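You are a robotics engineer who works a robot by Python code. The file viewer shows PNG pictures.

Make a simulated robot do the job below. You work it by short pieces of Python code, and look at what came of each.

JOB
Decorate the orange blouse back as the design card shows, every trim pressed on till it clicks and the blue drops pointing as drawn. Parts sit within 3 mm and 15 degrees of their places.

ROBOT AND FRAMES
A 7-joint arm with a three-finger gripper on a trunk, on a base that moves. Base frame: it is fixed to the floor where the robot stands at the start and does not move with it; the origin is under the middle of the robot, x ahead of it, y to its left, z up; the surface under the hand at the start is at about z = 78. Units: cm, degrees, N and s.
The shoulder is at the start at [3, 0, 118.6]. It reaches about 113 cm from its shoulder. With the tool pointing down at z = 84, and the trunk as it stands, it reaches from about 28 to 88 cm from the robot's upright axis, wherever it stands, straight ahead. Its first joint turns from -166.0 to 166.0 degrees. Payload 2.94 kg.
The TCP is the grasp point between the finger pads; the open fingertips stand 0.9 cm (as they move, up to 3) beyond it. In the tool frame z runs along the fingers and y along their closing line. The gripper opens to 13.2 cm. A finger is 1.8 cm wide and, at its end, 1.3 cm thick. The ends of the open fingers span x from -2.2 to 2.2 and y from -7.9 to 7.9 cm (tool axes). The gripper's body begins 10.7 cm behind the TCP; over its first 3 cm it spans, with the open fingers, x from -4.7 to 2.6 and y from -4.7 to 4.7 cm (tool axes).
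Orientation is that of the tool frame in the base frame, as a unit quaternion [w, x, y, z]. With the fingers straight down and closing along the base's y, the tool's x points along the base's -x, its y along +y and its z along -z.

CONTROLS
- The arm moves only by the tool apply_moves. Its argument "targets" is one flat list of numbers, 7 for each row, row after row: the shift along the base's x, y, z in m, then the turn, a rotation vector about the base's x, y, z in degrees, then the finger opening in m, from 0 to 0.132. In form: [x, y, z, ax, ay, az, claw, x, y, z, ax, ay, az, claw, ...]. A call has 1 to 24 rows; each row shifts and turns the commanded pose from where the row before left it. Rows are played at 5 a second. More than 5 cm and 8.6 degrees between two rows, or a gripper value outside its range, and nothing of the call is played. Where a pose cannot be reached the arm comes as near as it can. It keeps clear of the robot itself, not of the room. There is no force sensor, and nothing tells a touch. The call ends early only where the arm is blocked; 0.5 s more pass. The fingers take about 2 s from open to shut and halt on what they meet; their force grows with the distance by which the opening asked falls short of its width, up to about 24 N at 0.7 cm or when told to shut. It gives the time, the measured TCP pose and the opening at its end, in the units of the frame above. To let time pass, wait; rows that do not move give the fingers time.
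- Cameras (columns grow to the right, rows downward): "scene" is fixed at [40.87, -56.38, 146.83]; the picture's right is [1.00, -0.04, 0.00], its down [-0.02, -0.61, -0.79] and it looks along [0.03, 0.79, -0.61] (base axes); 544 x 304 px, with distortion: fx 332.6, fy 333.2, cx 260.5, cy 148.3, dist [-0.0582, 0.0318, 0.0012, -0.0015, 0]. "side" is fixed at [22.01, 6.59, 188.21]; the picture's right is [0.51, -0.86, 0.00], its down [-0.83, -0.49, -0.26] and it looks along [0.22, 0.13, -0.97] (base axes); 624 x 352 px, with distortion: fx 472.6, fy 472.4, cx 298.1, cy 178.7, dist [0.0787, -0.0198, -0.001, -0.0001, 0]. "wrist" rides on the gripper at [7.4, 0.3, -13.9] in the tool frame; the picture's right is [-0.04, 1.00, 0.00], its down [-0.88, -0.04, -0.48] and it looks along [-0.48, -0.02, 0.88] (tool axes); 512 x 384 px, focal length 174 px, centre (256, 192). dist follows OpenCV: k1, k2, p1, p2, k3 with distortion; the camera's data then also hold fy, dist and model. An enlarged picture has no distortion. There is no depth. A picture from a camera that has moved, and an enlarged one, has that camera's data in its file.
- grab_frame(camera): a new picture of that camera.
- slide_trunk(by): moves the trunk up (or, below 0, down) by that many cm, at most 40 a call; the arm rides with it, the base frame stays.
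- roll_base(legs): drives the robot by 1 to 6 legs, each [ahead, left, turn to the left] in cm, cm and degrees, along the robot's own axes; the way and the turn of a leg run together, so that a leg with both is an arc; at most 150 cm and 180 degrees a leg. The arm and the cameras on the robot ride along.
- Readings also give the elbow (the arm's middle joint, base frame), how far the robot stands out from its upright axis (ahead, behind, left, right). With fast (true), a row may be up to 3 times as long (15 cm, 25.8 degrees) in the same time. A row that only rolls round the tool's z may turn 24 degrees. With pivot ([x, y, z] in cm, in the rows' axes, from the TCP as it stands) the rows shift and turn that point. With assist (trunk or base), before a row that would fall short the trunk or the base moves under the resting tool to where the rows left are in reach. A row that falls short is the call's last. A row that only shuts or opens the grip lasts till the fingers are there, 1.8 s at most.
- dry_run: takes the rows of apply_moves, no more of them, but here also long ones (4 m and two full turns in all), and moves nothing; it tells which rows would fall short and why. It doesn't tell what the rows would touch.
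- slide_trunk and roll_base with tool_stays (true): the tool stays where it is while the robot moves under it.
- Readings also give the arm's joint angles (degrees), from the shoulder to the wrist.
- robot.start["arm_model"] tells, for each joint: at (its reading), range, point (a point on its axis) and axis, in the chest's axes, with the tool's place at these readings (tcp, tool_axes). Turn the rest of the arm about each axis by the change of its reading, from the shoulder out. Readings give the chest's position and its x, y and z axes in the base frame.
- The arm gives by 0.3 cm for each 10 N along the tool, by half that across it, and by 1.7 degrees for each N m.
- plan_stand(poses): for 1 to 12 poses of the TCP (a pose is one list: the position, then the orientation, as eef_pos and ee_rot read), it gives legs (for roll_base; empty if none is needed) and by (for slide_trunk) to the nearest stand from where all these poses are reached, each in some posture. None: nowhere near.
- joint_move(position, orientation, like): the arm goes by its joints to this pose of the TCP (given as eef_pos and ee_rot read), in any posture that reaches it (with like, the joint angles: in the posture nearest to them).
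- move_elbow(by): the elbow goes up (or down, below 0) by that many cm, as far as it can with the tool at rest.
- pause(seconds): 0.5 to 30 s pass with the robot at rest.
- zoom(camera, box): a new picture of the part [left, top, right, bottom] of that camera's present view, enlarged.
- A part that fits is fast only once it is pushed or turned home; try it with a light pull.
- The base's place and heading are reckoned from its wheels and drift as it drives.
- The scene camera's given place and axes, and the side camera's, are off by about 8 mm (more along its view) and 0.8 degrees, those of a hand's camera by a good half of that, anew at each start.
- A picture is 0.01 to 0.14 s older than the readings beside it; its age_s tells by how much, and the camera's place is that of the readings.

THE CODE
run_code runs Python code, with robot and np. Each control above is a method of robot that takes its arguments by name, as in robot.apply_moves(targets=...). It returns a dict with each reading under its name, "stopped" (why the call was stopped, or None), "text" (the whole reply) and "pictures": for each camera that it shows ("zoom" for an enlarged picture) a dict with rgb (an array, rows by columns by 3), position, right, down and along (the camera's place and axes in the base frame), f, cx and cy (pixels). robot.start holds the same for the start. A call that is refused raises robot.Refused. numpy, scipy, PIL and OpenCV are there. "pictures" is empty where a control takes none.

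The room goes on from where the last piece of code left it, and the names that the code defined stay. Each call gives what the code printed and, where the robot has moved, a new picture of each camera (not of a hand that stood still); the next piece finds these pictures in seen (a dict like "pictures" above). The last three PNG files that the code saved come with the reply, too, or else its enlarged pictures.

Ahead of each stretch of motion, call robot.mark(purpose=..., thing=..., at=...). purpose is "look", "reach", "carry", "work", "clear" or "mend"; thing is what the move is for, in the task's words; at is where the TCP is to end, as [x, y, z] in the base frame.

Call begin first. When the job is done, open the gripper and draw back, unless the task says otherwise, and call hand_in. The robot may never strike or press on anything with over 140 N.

Request:
begin()

```text
The code runs in /workdir/runs/start0.
time: 0.0
eef_pos: [51.93, -15.58, 104.78]
ee_rot: [0.0, 0.0, 1.0, 0.0]
gripper_width: 13.18
joint angles: [17.8, 6.8, 25.6, 101.4, 0.1, 46.1, -17.8]
elbow: [20.23, -5.06, 157.22]
trunk travel left (down, up): [-25.0, 29.0]
robot x, y, heading: [0.22, -0.4, -0.0]
stands out: [58.1, 27.0, 30.1, 27.0]
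chest position: [0.51, -0.06, 118.53]
chest axes: [[1.0, 0.0, -0.0039], [0.0, 1.0, 0.0001], [0.0039, -0.0001, 1.0]]
at 0 s; pictures: scene, wrist, side
```

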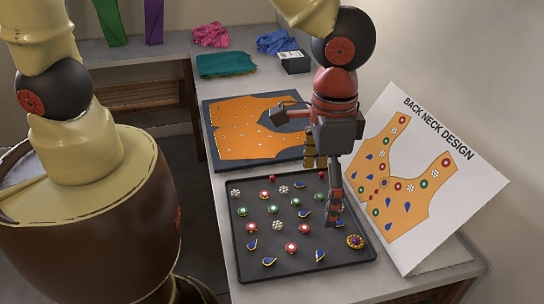

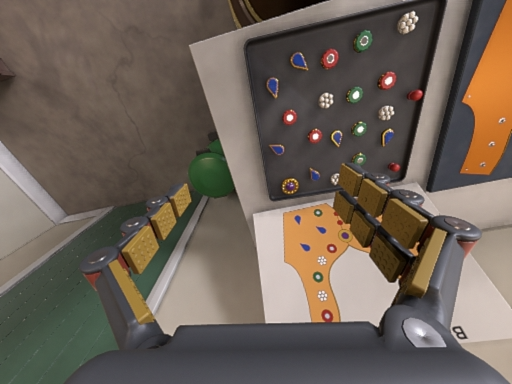

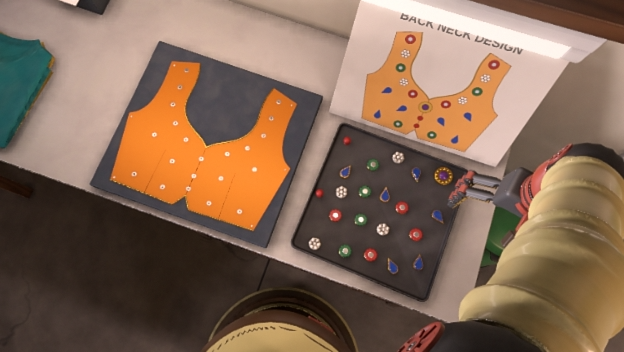

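```python
import json
print(robot.start.keys())
for k,v in robot.start.items():
    if k not in('pictures',): print(k, v)
for c,p in robot.start['pictures'].items():
    print(c,{k:(v if k!='rgb' else v.shape) for k,v in p.items()})
from PIL import Image
Z={}
for n,c,b in [('card','side',[340,0,560,170]),('blouse','side',[90,35,330,250]),('tray','side',[285,115,485,305])]:
    r=robot.zoom(camera=c,box=b); p=r['pictures']['zoom']; Z[n]=p
    print(n,{k:(v if k!='rgb' else v.shape) for k,v in p.items()})
    Image.fromarray(p['rgb']).save(n+'.png')
```

```text
dict_keys(['stopped', 'text', 'time', 'eef_pos', 'ee_rot', 'gripper_width', 'joint angles', 'elbow', 'trunk travel left (down, up)', 'robot x, y, heading', 'stands out', 'chest position', 'chest axes', 'pictures', 'arm_model'])
stopped None
text time: 0.0
eef_pos: [51.93, -15.58, 104.78]
ee_rot: [0.0, 0.0, 1.0, 0.0]
gripper_width: 13.18
joint angles: [17.8, 6.8, 25.6, 101.4, 0.1, 46.1, -17.8]
elbow: [20.23, -5.06, 157.22]
trunk travel left (down, up): [-25.0, 29.0]
robot x, y, heading: [0.22, -0.4, -0.0]
stands out: [58.1, 27.0, 30.1, 27.0]
chest position: [0.51, -0.06, 118.53]
chest axes: [[1.0, 0.0, -0.0039], [0.0, 1.0, 0.0001], [0.0039, -0.0001, 1.0]]
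time 0.0
eef_pos [51.93, -15.58, 104.78]
ee_rot [0.0, 0.0, 1.0, 0.0]
gripper_width 13.18
joint angles [17.8, 6.8, 25.6, 101.4, 0.1, 46.1, -17.8]
elbow [20.23, -5.06, 157.22]
trunk travel left (down, up) [-25.0, 29.0]
robot x, y, heading [0.22, -0.4, -0.0]
stands out [58.1, 27.0, 30.1, 27.0]
chest position [0.51, -0.06, 118.53]
chest axes [[1.0, 0.0, -0.0039], [0.0, 1.0, 0.0001], [0.0039, -0.0001, 1.0]]
arm_model {'at': [17.8, 6.79, 25.62, 101.36, 0.07, 46.07, -17.85], 'range': [[-164.0, 164.0], [-84.0, 118.0], [-26.0, 95.0], [2.0, 147.0], [-164.0, 164.0], [-115.0, 115.0], [-172.0, 172.0]], 'point': [[2.6, 0.01, -17.68], [2.53, 0.01, 0.12], [4.96, -0.79, 22.33], [19.65, -5.53, 39.04], [31.5, -9.32, 32.95], [50.87, -15.52, 13.61], [50.92, -15.52, 6.61]], 'axis': [[0.0039, -0.0001, -1.0], [0.3057, 0.9521, 0.0011], [0.3057, 0.9521, 0.0011], [0.3057, 0.9521, 0.0011], [0.6903, -0.2209, -0.689], [0.3065, 0.9519, 0.0019], [0.0069, -0.0002, -1.0]], 'slides': [False, False, False, False, False, False, False], 'tcp': [51.06, -15.53, -13.19], 'tool_axes': [[-1.0, 0.0, -0.0069], [0.0, 1.0, -0.0002], [0.0069, -0.0002, -1.0]]}
scene {'position': array([ 40.87, -56.38, 146.83]), 'right': array([ 0.9993, -0.0382,  0.    ]), 'down': array([-0.0233, -0.6097, -0.7923]), 'along': array([ 0.0303,  0.7917, -0.6101]), 'f': 332.6, 'cx': 260.5, 'cy': 148.3, 'fy': 333.2, 'dist': array([-0.0582,  0.0318,  0.0012, -0.0015,  0.    ]), 'model': 'radial', 'age_s': 0.015, 'rgb': (304, 544, 3)}
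wrist {'position': array([ 44.53, -15.16, 118.75]), 'right': array([0.0449, 0.999 , 0.0013]), 'down': array([ 0.8797, -0.0401,  0.474 ]), 'along': array([ 0.4736, -0.0201, -0.8805]), 'f': 174.3, 'cx': 256.0, 'cy': 192.0, 'age_s': 0.029, 'rgb': (384, 512, 3)}
side {'position': array([ 22.01,   6.59, 188.21]), 'right': array([ 0.5058, -0.8627,  0.    ]), 'down': array([-0.8338, -0.4889, -0.2564]), 'along': array([ 0.2212,  0.1297, -0.9666]), 'f': 472.6, 'cx': 298.1, 'cy': 178.7, 'fy': 472.4, 'dist': array([ 0.0787, -0.0198, -0.001 , -0.0001,  0.    ]), 'model': 'radial', 'age_s': 0.041, 'rgb': (352, 624, 3)}
card {'position': array([ 22.01,   6.59, 188.21]), 'right': array([ 0.5058, -0.8627,  0.    ]), 'down': array([-0.8338, -0.4889, -0.2564]), 'along': array([ 0.2212,  0.1297, -0.9666]), 'f': 983.8, 'cx': 1.9, 'cy': 367.5, 'age_s': 0.041, 'rgb': (350, 624, 3)}
blouse {'position': array([ 22.01,   6.59, 188.21]), 'right': array([ 0.5058, -0.8627,  0.    ]), 'down': array([-0.8338, -0.4889, -0.2564]), 'along': array([ 0.2212,  0.1297, -0.9666]), 'f': 773.9, 'cx': 453.7, 'cy': 233.4, 'age_s': 0.041, 'rgb': (350, 624, 3)}
tray {'position': array([ 22.01,   6.59, 188.21]), 'right': array([ 0.5058, -0.8627,  0.    ]), 'down': array([-0.8338, -0.4889, -0.2564]), 'along': array([ 0.2212,  0.1297, -0.9666]), 'f': 873.9, 'cx': 153.2, 'cy': 117.5, 'age_s': 0.041, 'rgb': (350, 624, 3)}
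at 0 s; pictures: card.png, blouse.png, tray.png
```

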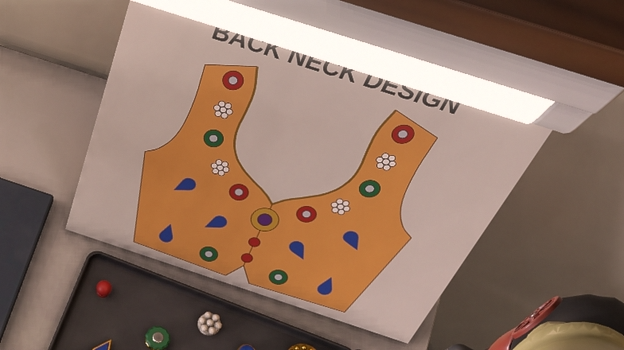

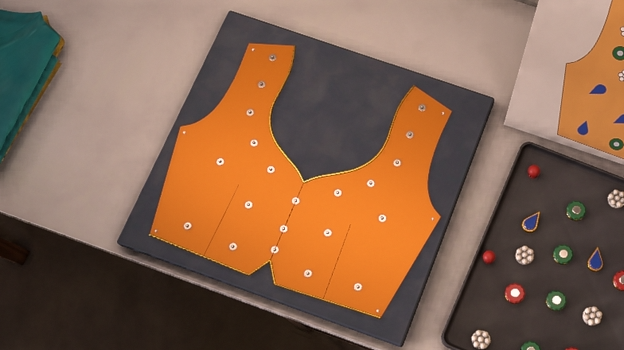

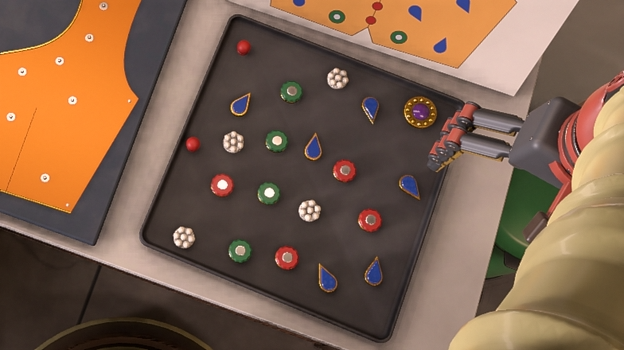

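```python
def zoom(c,b,n=None):
    p=robot.zoom(camera=c,box=b)['pictures']['zoom']
    if n: Z[n]=p; Image.fromarray(p['rgb']).save(n+'.png')
    return p
zoom('side',[355,25,520,100],'c1')
zoom('side',[355,75,510,160],'c2')
zoom('scene',[340,90,500,260],'c3')
print(Z['c3']['rgb'].shape)
```

```text
(307, 544, 3)
at 0 s; pictures: c1.png, c2.png, c3.png
```

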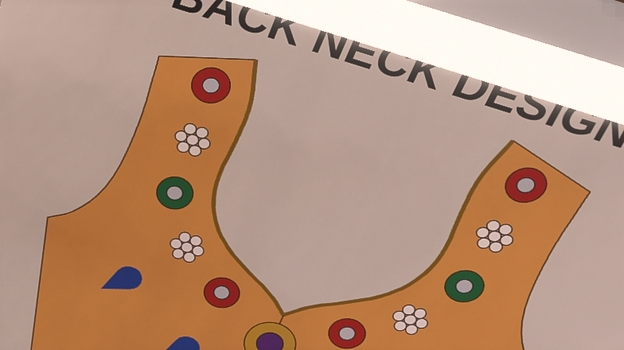

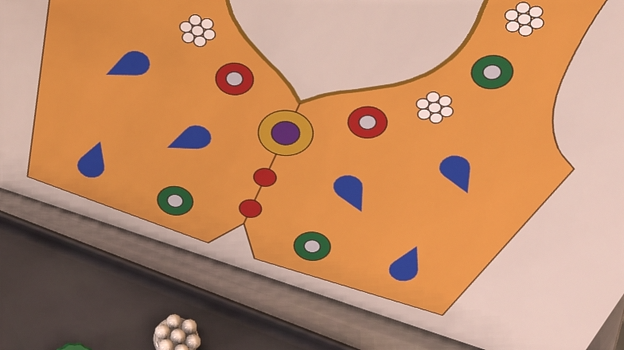

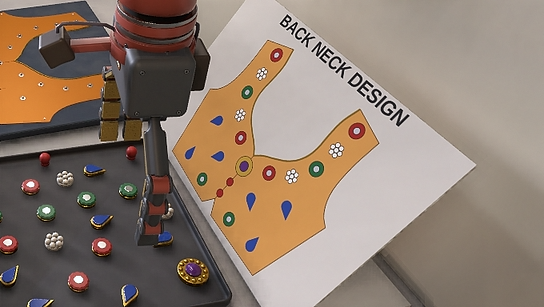

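```python
zoom('scene',[220,165,380,290],'s1')
zoom('scene',[195,85,335,175],'s2')
zoom('scene',[230,220,320,271],'s3')
```

```text
at 0 s; pictures: s1.png, s2.png, s3.png
```

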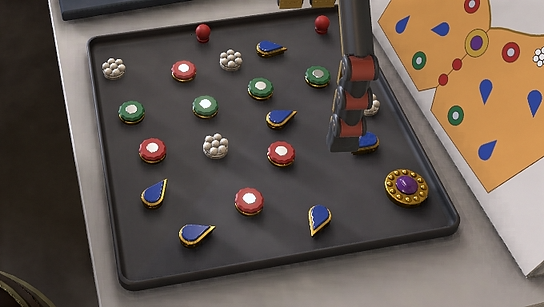

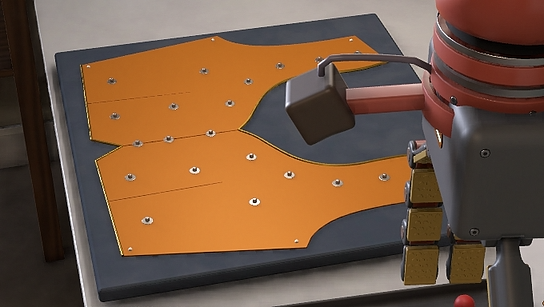

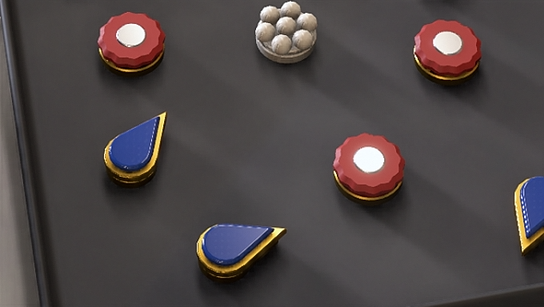

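```python
zoom('scene',[215,120,290,162],'a1')
zoom('scene',[290,150,380,235],'a2')
zoom('wrist',[235,10,445,210],'a3')
for n in ['a1','a2','a3']: print({k:(v if k!='rgb' else v.shape) for k,v in Z[n].items()})
```

```text
{'position': array([ 40.87, -56.38, 146.83]), 'right': array([ 0.9993, -0.0382,  0.    ]), 'down': array([-0.0233, -0.6097, -0.7923]), 'along': array([ 0.0303,  0.7917, -0.6101]), 'f': 2408.7, 'cx': 329.7, 'cy': 206.3, 'age_s': 0.015, 'rgb': (307, 544, 3)}
{'position': array([ 40.87, -56.38, 146.83]), 'right': array([ 0.9993, -0.0382,  0.    ]), 'down': array([-0.0233, -0.6097, -0.7923]), 'along': array([ 0.0303,  0.7917, -0.6101]), 'f': 1191.0, 'cx': 2.6, 'cy': -6.0, 'age_s': 0.015, 'rgb': (307, 544, 3)}
{'position': array([ 44.53, -15.16, 118.75]), 'right': array([0.0449, 0.999 , 0.0013]), 'down': array([ 0.8797, -0.0401,  0.474 ]), 'along': array([ 0.4736, -0.0201, -0.8805]), 'f': 334.7, 'cx': 94.7, 'cy': 349.4, 'age_s': 0.029, 'rgb': (384, 512, 3)}
at 0 s; pictures: a1.png, a2.png, a3.png
```

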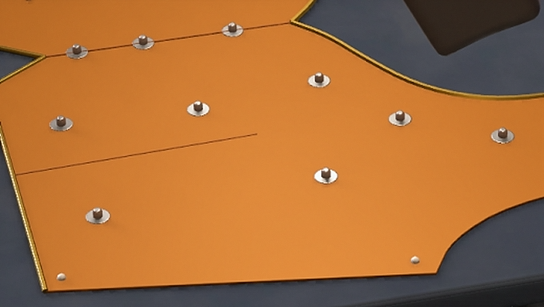

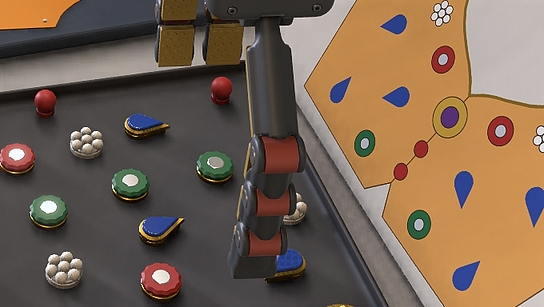

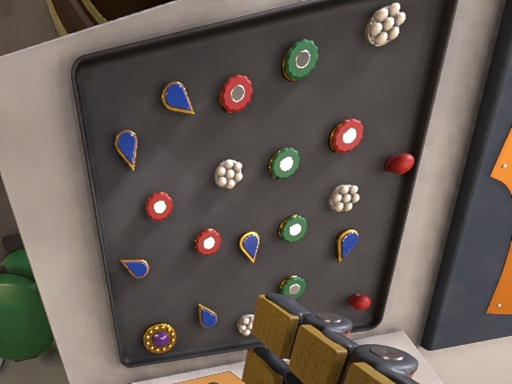

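```python
import cv2, pickle, time
from scipy.spatial.transform import Rotation as Rot
from scipy.optimize import least_squares
SZ={'side':(624,352),'scene':(544,304),'wrist':(512,384)}
def mosaic(cam,box,k=6):
    W,H=SZ[cam]; tw,th=W/k*0.98,H/k*0.98
    l,t,r,b=box
    nx=max(1,int(np.ceil((r-l-tw)/(tw*0.88)))+1); ny=max(1,int(np.ceil((b-t-th)/(th*0.88)))+1)
    xs=np.linspace(l,r-tw,nx) if nx>1 else [(l+r-tw)/2]
    ys=np.linspace(t,b-th,ny) if ny>1 else [(t+b-th)/2]
    tiles=[]
    for y in ys:
        for x in xs:
            x=min(max(x,0),W-tw); y_=min(max(y,0),H-th)
            tiles.append(robot.zoom(camera=cam,box=[float(x),float(y_),float(x+tw),float(y_+th)])['pictures']['zoom'])
    F=float(np.median([p['f'] for p in tiles]))
    ext=np.array([[(-.5-p['cx'])/p['f'],(-.5-p['cy'])/p['f'],(p['rgb'].shape[1]-.5-p['cx'])/p['f'],(p['rgb'].shape[0]-.5-p['cy'])/p['f']] for p in tiles])
    x0,y0=ext[:,0].min(),ext[:,1].min(); x1,y1=ext[:,2].max(),ext[:,3].max()
    cx,cy=-x0*F,-y0*F; w,h=int((x1-x0)*F),int((y1-y0)*F)
    acc=np.zeros((h,w,3),np.float32); ws=np.zeros((h,w),np.float32)
    for p in tiles:
        s=F/p['f']; M=np.array([[s,0,cx-p['cx']*s],[0,s,cy-p['cy']*s]])
        hh,ww=p['rgb'].shape[:2]
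        wt=np.minimum.outer(np.minimum(np.arange(hh),np.arange(hh)[::-1]),np.minimum(np.arange(ww),np.arange(ww)[::-1])).astype(np.float32)**2+1e-3
        a=cv2.warpAffine(p['rgb'].astype(np.float32),M,(w,h),flags=cv2.INTER_LINEAR,borderMode=cv2.BORDER_REPLICATE); m=cv2.warpAffine(wt,M,(w,h))
        acc+=a*m[...,None]; ws+=m
    img=(acc/np.maximum(ws,1e-6)[...,None]).clip(0,255).astype(np.uint8)
    o={k:np.array(tiles[0][k]) for k in('position','right','down','along')}; o.update(f=F,cx=cx,cy=cy,rgb=img,n=len(tiles))
    return o
def save(img,n): Image.fromarray(img['rgb'] if isinstance(img,dict) else img).save(n+'.png')
t=time.time()
M={}
M['side_tray']=mosaic('side',[285,115,470,305])
M['side_bl']=mosaic('side',[88,38,326,250])
M['side_card']=mosaic('side',[328,0,560,168])
M['scene_all']=mosaic('scene',[198,85,385,290])
M['scene_card']=mosaic('scene',[340,78,515,280])
M['w0']=mosaic('wrist',[235,0,512,345])
print(time.time()-t,{k:(v['rgb'].shape,v['f'],v['n']) for k,v in M.items()})
for k in ['side_tray','side_bl','scene_all']: save(M[k],k)
```

```text
76.09311413764954 {'side_tray': ((1155, 1126, 3), 2883.0, 8), 'side_bl': ((1288, 1445, 3), 2887.0, 15), 'side_card': ((1015, 1399, 3), 2887.0, 12), 'scene_all': ((1262, 1152, 3), 2021.3, 15), 'scene_card': ((1223, 1069, 3), 1951.3, 15), 'w0': ((2112, 1696, 3), 1067.7, 28)}
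at 0 s; pictures: side_tray.png, side_bl.png, scene_all.png
```

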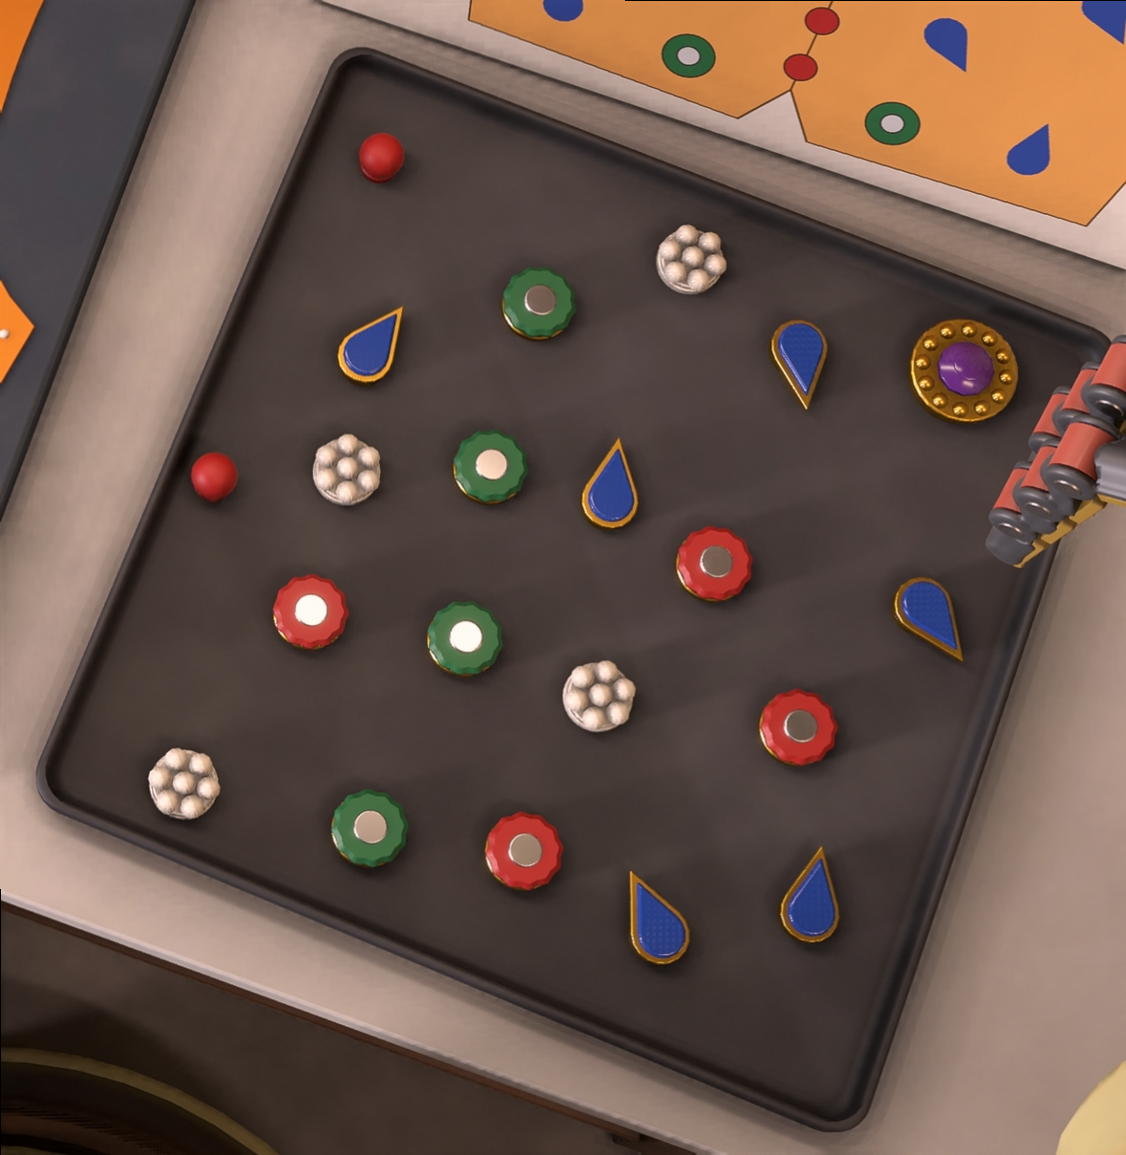

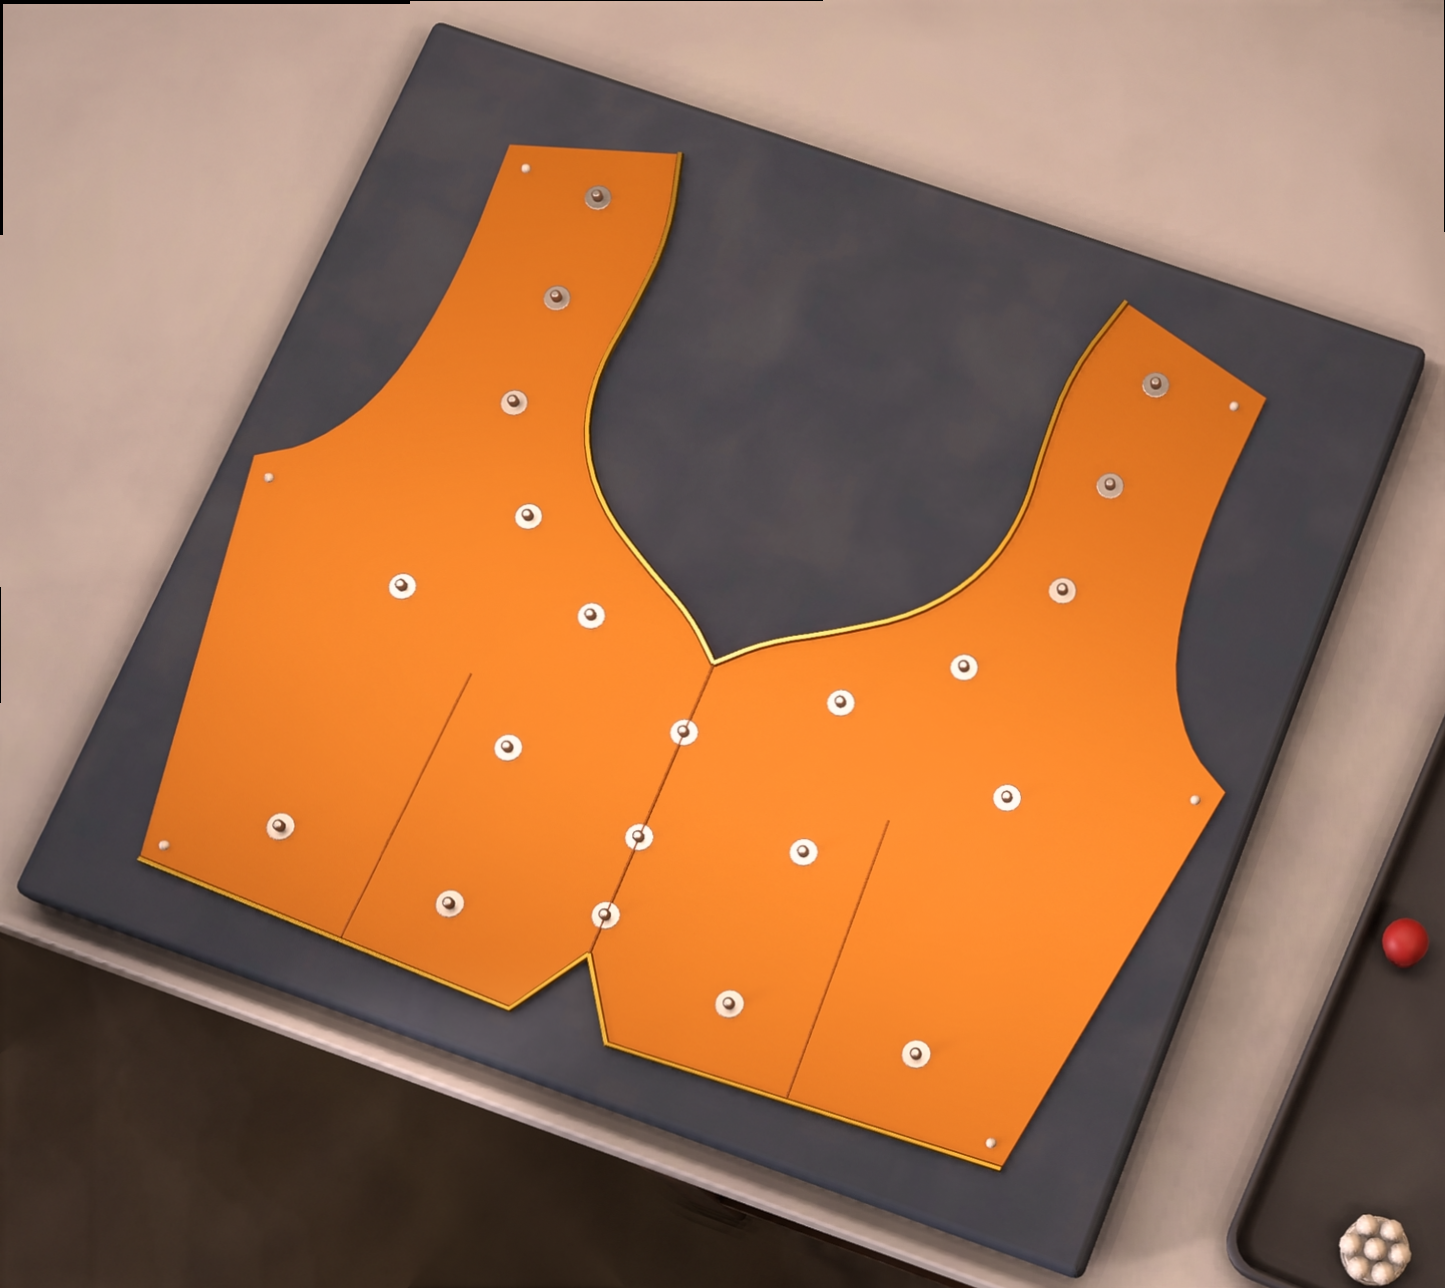

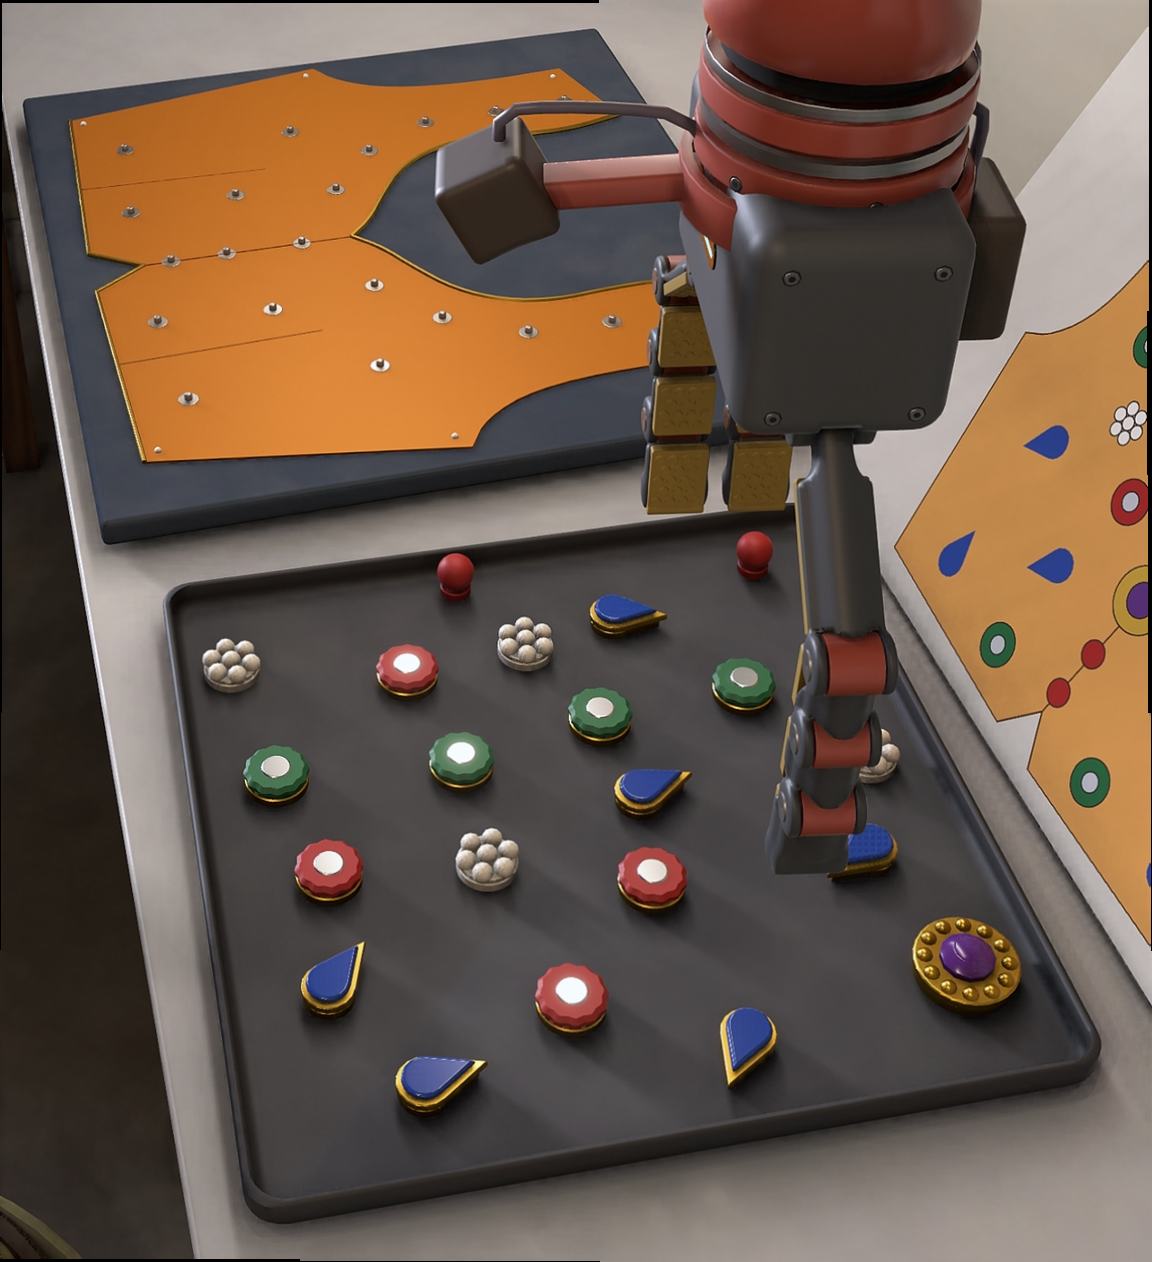

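```python
pickle.dump(M,open('M.pkl','wb'))
save(M['side_card'],'side_card'); save(M['scene_card'],'scene_card'); save(M['w0'],'w0')
```

```text
at 0 s; pictures: side_card.png, scene_card.png
```

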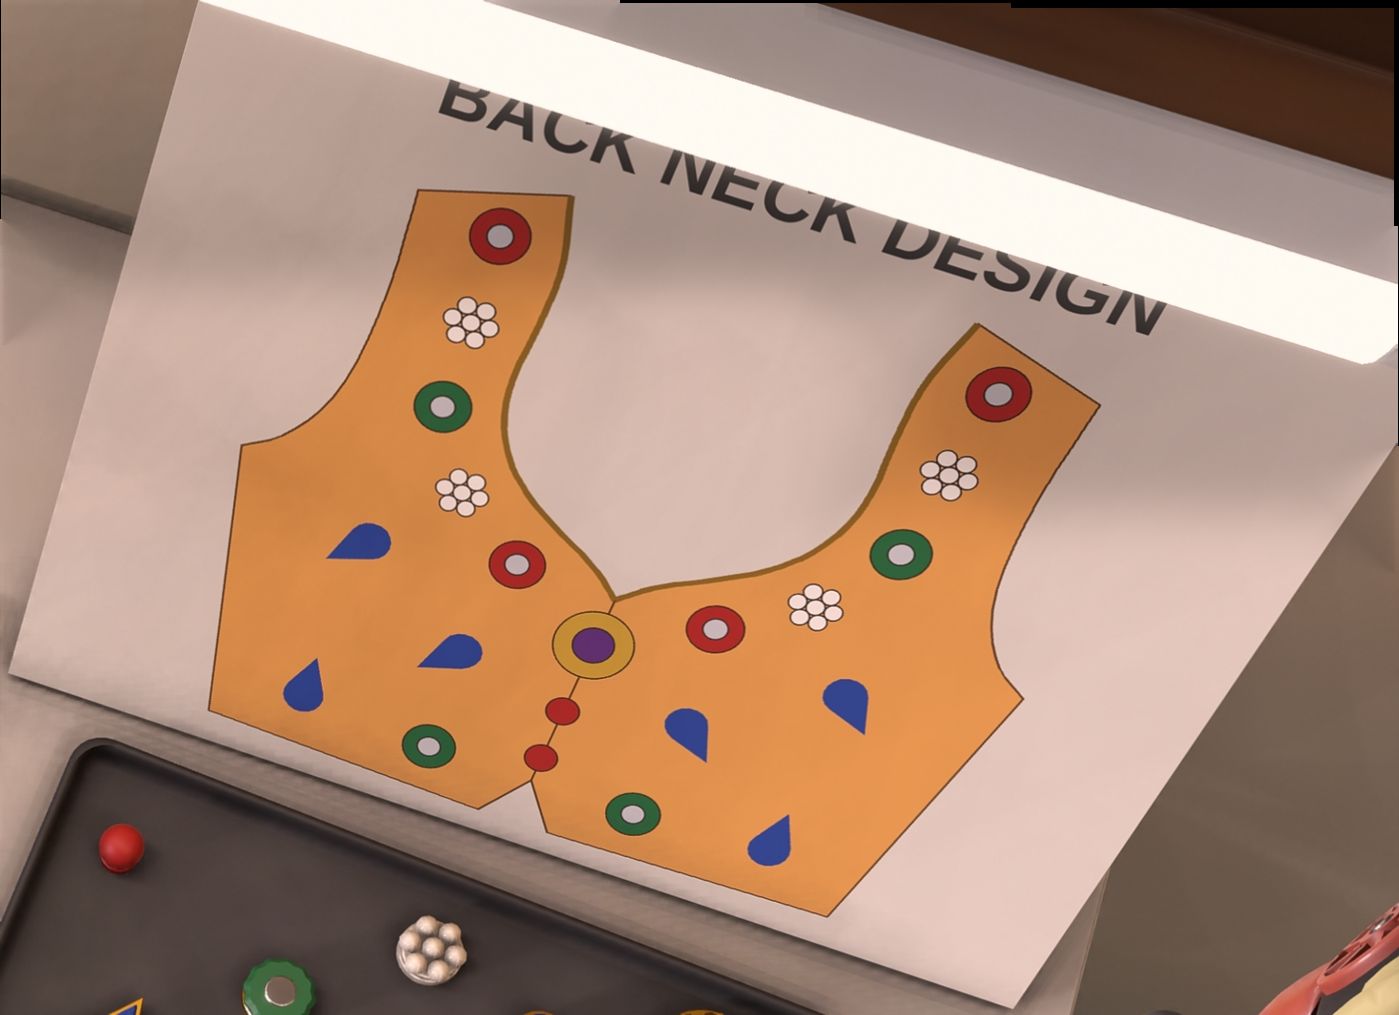

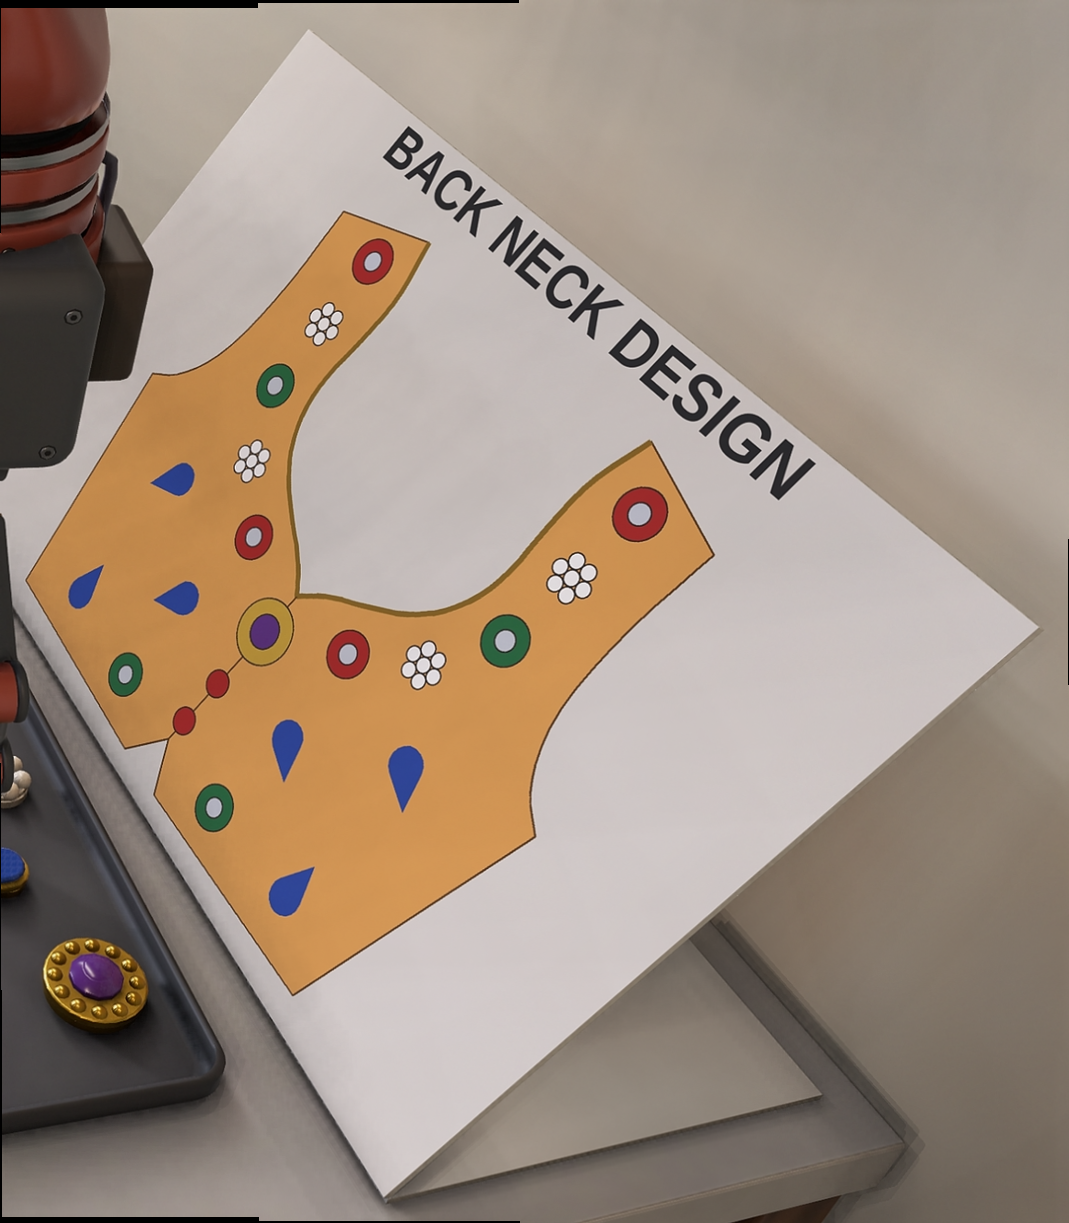

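```python
def camR(c): 
    R=np.stack([c['right'],c['down'],c['along']],1); u,_,vt=np.linalg.svd(R); return u@vt
def proj(c,P):
    q=(np.atleast_2d(P)-c['position'])@camR(c)
    return np.stack([c['f']*q[:,0]/q[:,2]+c['cx'],c['f']*q[:,1]/q[:,2]+c['cy']],1)
def ray(c,uv):
    d=camR(c)@np.array([(uv[0]-c['cx'])/c['f'],(uv[1]-c['cy'])/c['f'],1]); return d/np.linalg.norm(d)
def onz(c,uv,z):
    d=ray(c,uv); return c['position']+d*(z-c['position'][2])/d[2]
def tri(obs):
    A=np.zeros((3,3));b=np.zeros(3)
    for c,uv in obs:
        d=ray(c,uv);Q=np.eye(3)-np.outer(d,d);A+=Q;b+=Q@c['position']
    P=np.linalg.solve(A,b)
    return P,[np.linalg.norm(np.cross(P-c['position'],ray(c,uv))) for c,uv in obs]
sb=dict(L1=(597,197),L2=(556,298),L3=(513,402),L4=(528,516),L5=(590,615),LD1=(402,586),LD2=(508,747),LD3=(280,826),LG=(449,903),C0=(684,732),C1=(639,837),C2=(605,915),R1=(1155,385),R2=(1110,486),R3=(1062,590),R4=(964,667),R5=(840,703),RD1=(1007,798),RD2=(803,852),RD3=(916,1054),RG=(729,1004))
sc=dict(LD3=(124,150),LG=(130,212),LD2=(235,195),LD1=(290,131),L5=(335,188),L4=(368,150),L3=(425,122),C0=(301,242),C1=(226,253),C2=(171,261),RG=(157,322),RD2=(272,309),R5=(374,285),R4=(442,317),R3=(528,332),R2=(611,321),RD1=(379,365),RD3=(188,399),
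 g1=(743,677),g2=(599,707),g3=(460,752),g4=(275,766),r1=(652,871),r2=(406,663),r3=(571,990),r4=(327,862),b1=(754,550),b2=(455,571),gold=(966,953),p2=(525,637),p3=(487,852),p4=(231,657))
st=dict(g1=(540,299),g2=(491,464),g3=(465,636),g4=(370,826),r1=(716,561),r2=(311,610),r3=(800,725),r4=(525,849),p1=(693,257),p2=(347,467),p3=(600,694),p4=(184,782),b1=(382,156),b2=(214,475),gold=(966,368))
for k in sc:
    o=(M['side_bl'],sb[k]) if k in sb else (M['side_tray'],st[k])
    P,e=tri([o,(M['scene_all'],sc[k])]); print(k,P.round(2),np.round(e,2))
im=cv2.resize(M['w0']['rgb'],None,fx=.6,fy=.6,interpolation=cv2.INTER_AREA); save(im,'w0s')
```

```text
LD3 [28.44 54.69 80.87] [0.29 0.29]
LG [29.24 47.32 80.91] [0.32 0.32]
LD2 [35.55 48.86 80.99] [0.32 0.32]
LD1 [38.91 56.13 81.15] [0.33 0.33]
L5 [41.64 49.05 81.22] [0.33 0.33]
L4 [43.83 53.47 81.22] [0.31 0.31]
L3 [47.57 56.71 81.27] [0.33 0.33]
C0 [39.52 43.25 81.15] [0.35 0.35]
C1 [35.12 42.46 81.02] [0.35 0.35]
C2 [31.91 41.91 80.9 ] [0.36 0.36]
RG [31.4  35.94 80.83] [0.36 0.36]
RD2 [37.83 36.7  81.  ] [0.36 0.36]
R5 [43.62 38.67 81.11] [0.38 0.38]
R4 [47.3  35.26 81.19] [0.38 0.38]
R3 [51.95 33.61 81.22] [0.39 0.39]
R2 [56.61 34.2  81.4 ] [0.4 0.4]
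RD1 [43.63 31.03 81.12] [0.38 0.38]
RD3 [33.38 28.78 80.86] [0.38 0.38]
g1 [59.2   7.51 80.61] [0.44 0.44]
g2 [52.47  6.04 80.48] [0.46 0.46]
g3 [46.1   3.73 80.35] [0.45 0.45]
g4 [38.03  3.39 80.19] [0.44 0.44]
r1 [53.5  -3.16 80.45] [0.48 0.48]
r2 [44.01  9.25 80.35] [0.44 0.44]
r3 [49.53 -8.74 80.37] [0.49 0.49]
r4 [40.2  -1.99 80.24] [0.45 0.45]
b1 [61.16 15.64 80.92] [0.45 0.45]
b2 [46.64 15.01 80.67] [0.43 0.43]
gold [65.07 -8.02 80.91] [0.53 0.53]
p2 [49.61 10.77 80.29] [0.45 0.45]
p3 [46.81 -1.71 80.2 ] [0.5 0.5]
p4 [35.96 10.2  80.11] [0.45 0.45]
at 0 s; pictures: w0s.png
```

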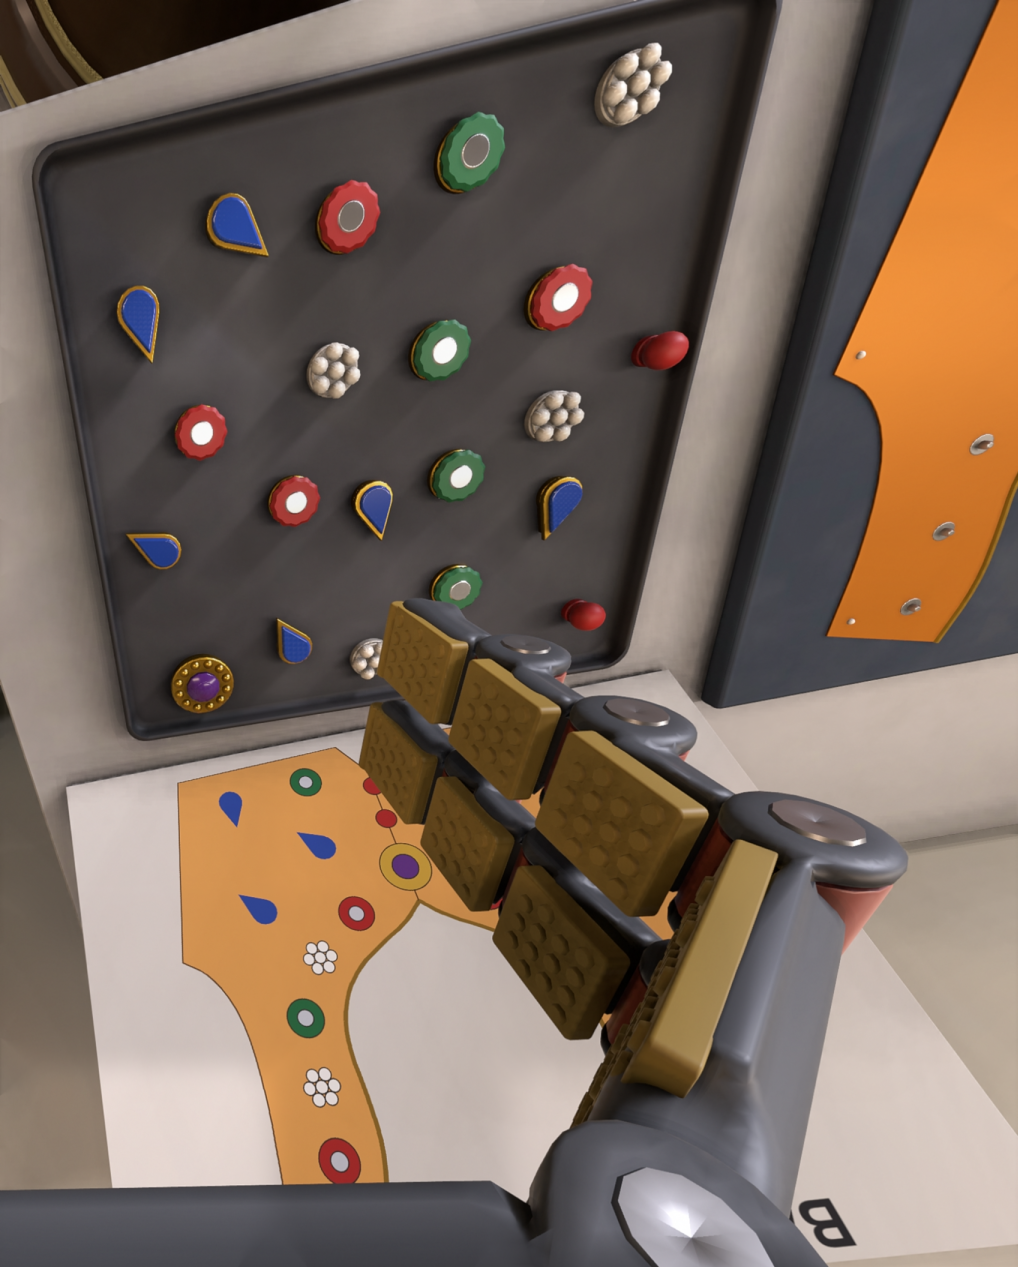

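```python
def patch(c,P,half=2.0,res=0.02,yaw=0):
    n=int(round(2*half/res))+1; g=np.linspace(half,-half,n)
    X,Y=np.meshgrid(g,g,indexing='ij')   # rows: +x up, cols: +y left
    cs,sn=np.cos(np.radians(yaw)),np.sin(np.radians(yaw))
    W=np.stack([P[0]+cs*X-sn*Y,P[1]+sn*X+cs*Y,np.full_like(X,P[2])],-1)
    uv=proj(c,W.reshape(-1,3)).reshape(n,n,2).astype(np.float32)
    return cv2.remap(c['rgb'],uv[...,0],uv[...,1],cv2.INTER_CUBIC),W
def fitcirc(pts,r0=None,tol=0.03):
    rng=np.random.default_rng(0);best=None
    for _ in range(300):
        s=pts[rng.choice(len(pts),3,replace=False)]
        A=2*(s[1:]-s[0]);b=(s[1:]**2).sum(1)-(s[0]**2).sum()
        if abs(np.linalg.det(A))<1e-4: continue
        c=np.linalg.solve(A,b);r=np.linalg.norm(s[0]-c)
        if r0 and abs(r-r0)>0.25*r0: continue
        n=(abs(np.linalg.norm(pts-c,axis=1)-r)<tol).sum()
        if best is None or n>best[0]: best=(n,c,r)
    if best is None: return None
    n,c,r=best
    for _ in range(3):
        m=abs(np.linalg.norm(pts-c,axis=1)-r)<tol*1.2
        s=np.linalg.lstsq(np.c_[2*pts[m],np.ones(m.sum())],(pts[m]**2).sum(1),rcond=None)[0]
        c=s[:2];r=np.sqrt(s[2]+c@c)
    return c,r,m.mean()
def blobcirc(mask,W,r0=None,tol=0.03):
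    mask=cv2.morphologyEx(mask.astype(np.uint8),cv2.MORPH_CLOSE,np.ones((5,5),np.uint8))
    cs,_=cv2.findContours(mask,cv2.RETR_LIST,cv2.CHAIN_APPROX_NONE)
    n=mask.shape[0]; out=[]
    for c in cs:
        if len(c)<60: continue
        p=c[:,0]; p=p[(p.min(1)>0)&(p.max(1)<n-1)]
        if len(p)<60: continue
        f=fitcirc(W[p[:,1],p[:,0],:2],r0,tol)
        if f: out.append((f[2]*len(p)*(W[0,0,0]-W[1,0,0] if W[0,0,0]!=W[1,0,0] else 0.02)/(5.65*f[1]),f))
    if not out: return None
    q,f=max(out,key=lambda t:t[0]); return np.r_[f[0],W[0,0,2]],f[1],q
def feat(c,P,kind,half=1.1):
    im,W=patch(c,P,half); im=cv2.GaussianBlur(im,(0,0),1.0).astype(float); R,G,B=im[...,0],im[...,1],im[...,2]
    s=R+G+B+1
    if kind=='stud': v=(R-B)/s; bg=np.median(v); m=v<(bg+0.06)/2; r0=0.55
    elif kind=='r': v=(R-G)/s; m=v<0.17; r0=0.58
    elif kind=='g': v=(G-R)/s; m=v<0.055; r0=0.58
    f=blobcirc(m,W,r0)
    return f
OBS={}  # (view,name)->uv
V={'sb':M['side_bl'],'st':M['side_tray'],'sc':M['scene_all'],'w0':M['w0']}
w0=dict(g1=(460,590),g2=(461,476),g3=(444,350),g4=(476,150),r1=(296,502),r2=(565,297),r3=(202,433),r4=(351,216),R1=(910,606),R2=(944,531),R3=(982,444))
w0={k:((u+.5)/.6,(v+.5)/.6) for k,(u,v) in w0.items()}
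def kind(k): return 'stud' if k[0] in 'LRC' else k[0] if k[0] in 'rg' and k!='gold' else None
for vn,d in [('sb',sb),('st',st),('sc',sc),('w0',w0)]:
    for k,uv in d.items():
        if kind(k) is None: continue
        P=onz(V[vn],uv,81 if kind(k)=='stud' else 80.4)
        f=feat(V[vn],P,kind(k))
        if f is None: print(vn,k,None); continue
        u=proj(V[vn],f[0])[0]; OBS[vn,k]=u
        print(vn,k,(u-uv).round(1),round(f[1],3),round(f[2],2),end=' | ')
    print()
```

```text
sb L1 [0.5 0.3] 0.535 1.01 | sb L2 [ 0.5 -0.4] 0.535 1.0 | sb L3 [0.7 0.2] 0.535 1.01 | sb L4 [ 0. -0.] 0.541 0.99 | sb L5 [0.8 0.3] 0.543 1.01 | sb LD1 [-0.1 -0.1] 0.542 1.0 | sb LD2 [-0.3  0.2] 0.545 0.99 | sb LD3 [-0.1 -0. ] 0.54 1.0 | sb LG [0.3 0.3] 0.54 1.0 | sb C0 [-0.4 -0.1] 0.542 1.01 | sb C1 [-0.3 -0.3] 0.541 0.99 | sb C2 [ 0.1 -0.2] 0.541 1.01 | sb R1 [ 0.2 -0.4] 0.537 1.0 | sb R2 [-0.5 -0.6] 0.536 1.0 | sb R3 [0.  0.2] 0.535 1.0 | sb R4 [-0.4 -0.1] 0.542 1.01 | sb R5 [ 0.4 -0.7] 0.542 1.0 | sb RD1 [-0.4 -0.6] 0.54 1.0 | sb RD2 [ 0.1 -0.3] 0.542 1.0 | sb RD3 [-0.3 -0.3] 0.542 1.0 | sb RG [-0.1 -0.5] 0.541 1.0 | 
st g1 [-0.2  0.7] 0.638 1.01 | st g2 [ 0.3 -0.1] 0.637 1.02 | st g3 [0.6 0.2] 0.663 1.02 | st g4 [0.1 0.7] 0.638 1.01 | st r1 [-0.6  0.5] 0.599 1.01 | st r2 [-0.4 -0.3] 0.617 1.01 | st r3 [-0.3  1. ] 0.596 1.02 | st r4 [-0.4  0.6] 0.604 1.0 | 
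sc LD3 [ 0.8 -0.3] 0.53 0.87 | sc LG [0.5 0.3] 0.54 0.88 | sc LD2 [ 0.2 -0.4] 0.543 0.91 | sc LD1 [-0.3  0.6] 0.541 0.81 | sc L5 [0.4 1.1] 0.54 0.93 | sc L4 [0.6 0.3] 0.541 0.84 | sc L3 [-0.2  0.1] 0.529 0.76 | sc C0 [0.5 0.6] 0.542 0.87 | sc C1 [0.3 0.1] 0.544 0.9 | sc C2 [-0.4 -0. ] 0.544 0.89 | sc RG [ 0.5 -0.5] 0.549 0.92 | sc RD2 [ 0.4 -0.1] 0.55 0.91 | sc R5 [-0.1 -0. ] 0.55 0.91 | sc R4 [-0.3  0. ] 0.548 0.92 | sc R3 [-0.2 -0.5] 0.546 0.91 | sc R2 [0.4 0.2] 0.546 0.89 | sc RD1 [ 0.7 -0. ] 0.553 0.94 | sc RD3 [ 0.1 -0.5] 0.55 0.91 | sc g1 [ 1.1 -0.1] 0.635 1.01 | sc g2 [1. 0.] 0.638 1.01 | sc g3 [1.2 0.3] 0.688 1.01 | sc g4 [0.4 0.3] 0.629 0.99 | sc r1 [ 0.1 -0.6] 0.636 1.0 | sc r2 [ 0.8 -0.2] 0.688 0.98 | sc r3 [0.5 0.3] 0.67 1.0 | sc r4 [1.1 0.6] 0.633 0.99 | 
w0 g1 [-1.3 -0.2] 0.639 1.01 | w0 g2 [-1.4  0.7] 0.64 1.02 | w0 g3 [-0.5  0.4] 0.647 1.01 | w0 g4 [-2.2  0.9] 0.632 1.01 | w0 r1 [-0.8 -0.2] 0.625 1.01 | w0 r2 [-0.8 -0.1] 0.635 1.0 | w0 r3 [-1.3 -0.7] 0.624 1.01 | w0 r4 [-0.7 -0.7] 0.625 1.0 | w0 R1 [-0.1 -0.2] 0.549 0.94 | w0 R2 [-1.8 -1.1] 0.546 0.91 | w0 R3 [-1.6 -0.7] 0.545 0.92 |
at 0 s; pictures: none, as the robot has not moved
```

```python
GRP={'sb':'side','st':'side','sc':'scene','w0':'wrist'}
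CAL={g:np.zeros(6) for g in('side','scene','wrist')}
VN={}  # per-view pose noise
def corr(c,d,e=None):
    R=camR(c); o=dict(c); d=d if e is None else d+e
    o['position']=np.array(c['position'])+R@d[:3]; R2=R@Rot.from_rotvec(np.radians(d[3:])).as_matrix()
    o['right'],o['down'],o['along']=R2.T; return o
def C(vn): return corr(V[vn],CAL[GRP[vn]],VN.get(vn))
PT={}; ZC={'stud':81.,'m':80.4}
def zcls(k): return 'stud' if kind(k)=='stud' else 'm' if kind(k) in('r','g') else None
def bundle(sp=0.02,sr=0.04,verbose=True,spx=0.5):
    global cov_
    names=sorted({k for _,k in OBS}); wv=[v for v in V if GRP[v]=='wrist' and any(a==v for a,_ in OBS)]
    for k in names:
        if k not in PT:
            vn=[a for a,b in OBS if b==k][0]; PT[k]=onz(C(vn),OBS[vn,k],ZC.get(zcls(k),80))
    x0=np.r_[CAL['side'],CAL['scene'],CAL['wrist'],ZC['stud'],ZC['m'],np.concatenate([VN.get(v,np.zeros(6)) for v in wv]),np.concatenate([PT[k] for k in names])]
    o=20+6*len(wv); idx={k:i for i,k in enumerate(names)}
    byv={v:([idx[k] for a,k in OBS if a==v],np.array([OBS[a,k] for a,k in OBS if a==v])) for v in {a for a,_ in OBS}}
    cl=[(i,18 if zcls(k)=='stud' else 19) for k,i in idx.items() if zcls(k)]
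    def res(x,det=False):
        cal={'side':x[:6],'scene':x[6:12],'wrist':x[12:18]}; P=x[o:].reshape(-1,3); r=[];D={}
        for v,(ii,uv) in byv.items():
            e=x[20+6*wv.index(v):26+6*wv.index(v)] if v in wv else None
            c=corr(V[v],cal[GRP[v]],e); d=proj(c,P[ii])-uv; D[v]=d
            dist=np.linalg.norm(P[ii]-c['position'],axis=1)[:,None]
            r.append((d/np.hypot(spx*0.7,0.01*c['f']/dist)).ravel())
        if det: return D
        r+= [x[:6]/[.5,.5,.9,.5,.5,.5],x[6:12]/[.5,.5,.9,.5,.5,.5],x[12:18]/[.3,.3,.45,.3,.3,.3],(x[20:o].reshape(-1,6)/[sp,sp,sp,sr,sr,sr]).ravel(),np.array([(P[i,2]-x[j])/0.01 for i,j in cl])]
        return np.concatenate(r)
    s=least_squares(res,x0,loss='soft_l1',f_scale=2.5); x=s.x
    CAL['side'],CAL['scene'],CAL['wrist']=x[:6].copy(),x[6:12].copy(),x[12:18].copy(); ZC['stud'],ZC['m']=x[18],x[19]
    for i,v in enumerate(wv): VN[v]=x[20+6*i:26+6*i].copy()
    for k,i in idx.items(): PT[k]=x[o+3*i:o+3*i+3].copy()
    cov_=np.linalg.inv(s.jac.T@s.jac); sd=np.sqrt(np.diag(cov_))
    if verbose:
        for j,g in enumerate(CAL): print(g,CAL[g].round(2),'+-',sd[6*j:6*j+6].round(2))
        print('z',ZC,sd[18:20].round(2),'cost',round(s.cost,1),'sd pt',sd[o:o+3].round(2),sd[-3:].round(2))
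        for v,d in res(x,True).items(): print(v,len(d),'rms',np.sqrt((d**2).mean()).round(2),'max',abs(d).max().round(1),VN.get(v,np.zeros(0)).round(3))
bundle()
for k in PT: print(k,PT[k].round(2),end='; ')
```

```text
side [-0.31 -0.01  0.29 -0.26  0.05 -0.29] +- [0.4  0.37 0.66 0.18 0.18 0.22]
scene [-0.58 -0.26  0.31 -0.23 -0.43  0.62] +- [0.31 0.32 0.52 0.07 0.18 0.14]
wrist [-0.19  0.21  0.31  0.09 -0.05 -0.11] +- [0.26 0.26 0.38 0.12 0.14 0.2 ]
z {'stud': np.float64(81.22689841443646), 'm': np.float64(80.55108630093227)} [0.61 0.61] cost 5.9 sd pt [0.38 0.65 0.61] [0.3  0.3  0.61]
sc 26 rms 0.08 max 0.2 []
st 8 rms 0.11 max 0.2 []
w0 11 rms 0.09 max 0.2 [-0.001  0.001  0.001  0.002 -0.001 -0.002]
sb 21 rms 0.06 max 0.2 []
C0 [38.51 42.95 81.23]; C1 [34.15 42.11 81.23]; C2 [30.94 41.49 81.23]; L1 [55.63 58.51 81.23]; L2 [51.12 57.44 81.23]; L3 [46.49 56.36 81.23]; L4 [42.79 53.13 81.23]; L5 [40.63 48.69 81.23]; LD1 [37.87 55.72 81.23]; LD2 [34.54 48.44 81.23]; LD3 [27.5  54.14 81.23]; LG [28.3  46.83 81.23]; R1 [60.18 34.81 81.23]; R2 [55.59 34.12 81.23]; R3 [50.89 33.43 81.22]; R4 [46.26 35.06 81.23]; R5 [42.61 38.39 81.23]; RD1 [42.65 30.84 81.23]; RD2 [36.85 36.37 81.23]; RD3 [32.44 28.48 81.23]; RG [30.47 35.55 81.23]; g1 [58.21  7.51 80.55]; g2 [51.5   6.   80.55]; g3 [45.16  3.64 80.55]; g4 [37.1   3.25 80.55]; r1 [52.5  -3.13 80.55]; r2 [43.05  9.17 80.55]; r3 [48.56 -8.73 80.55]; r4 [39.27 -2.07 80.55];
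at 0 s; pictures: none, as the robot has not moved
```

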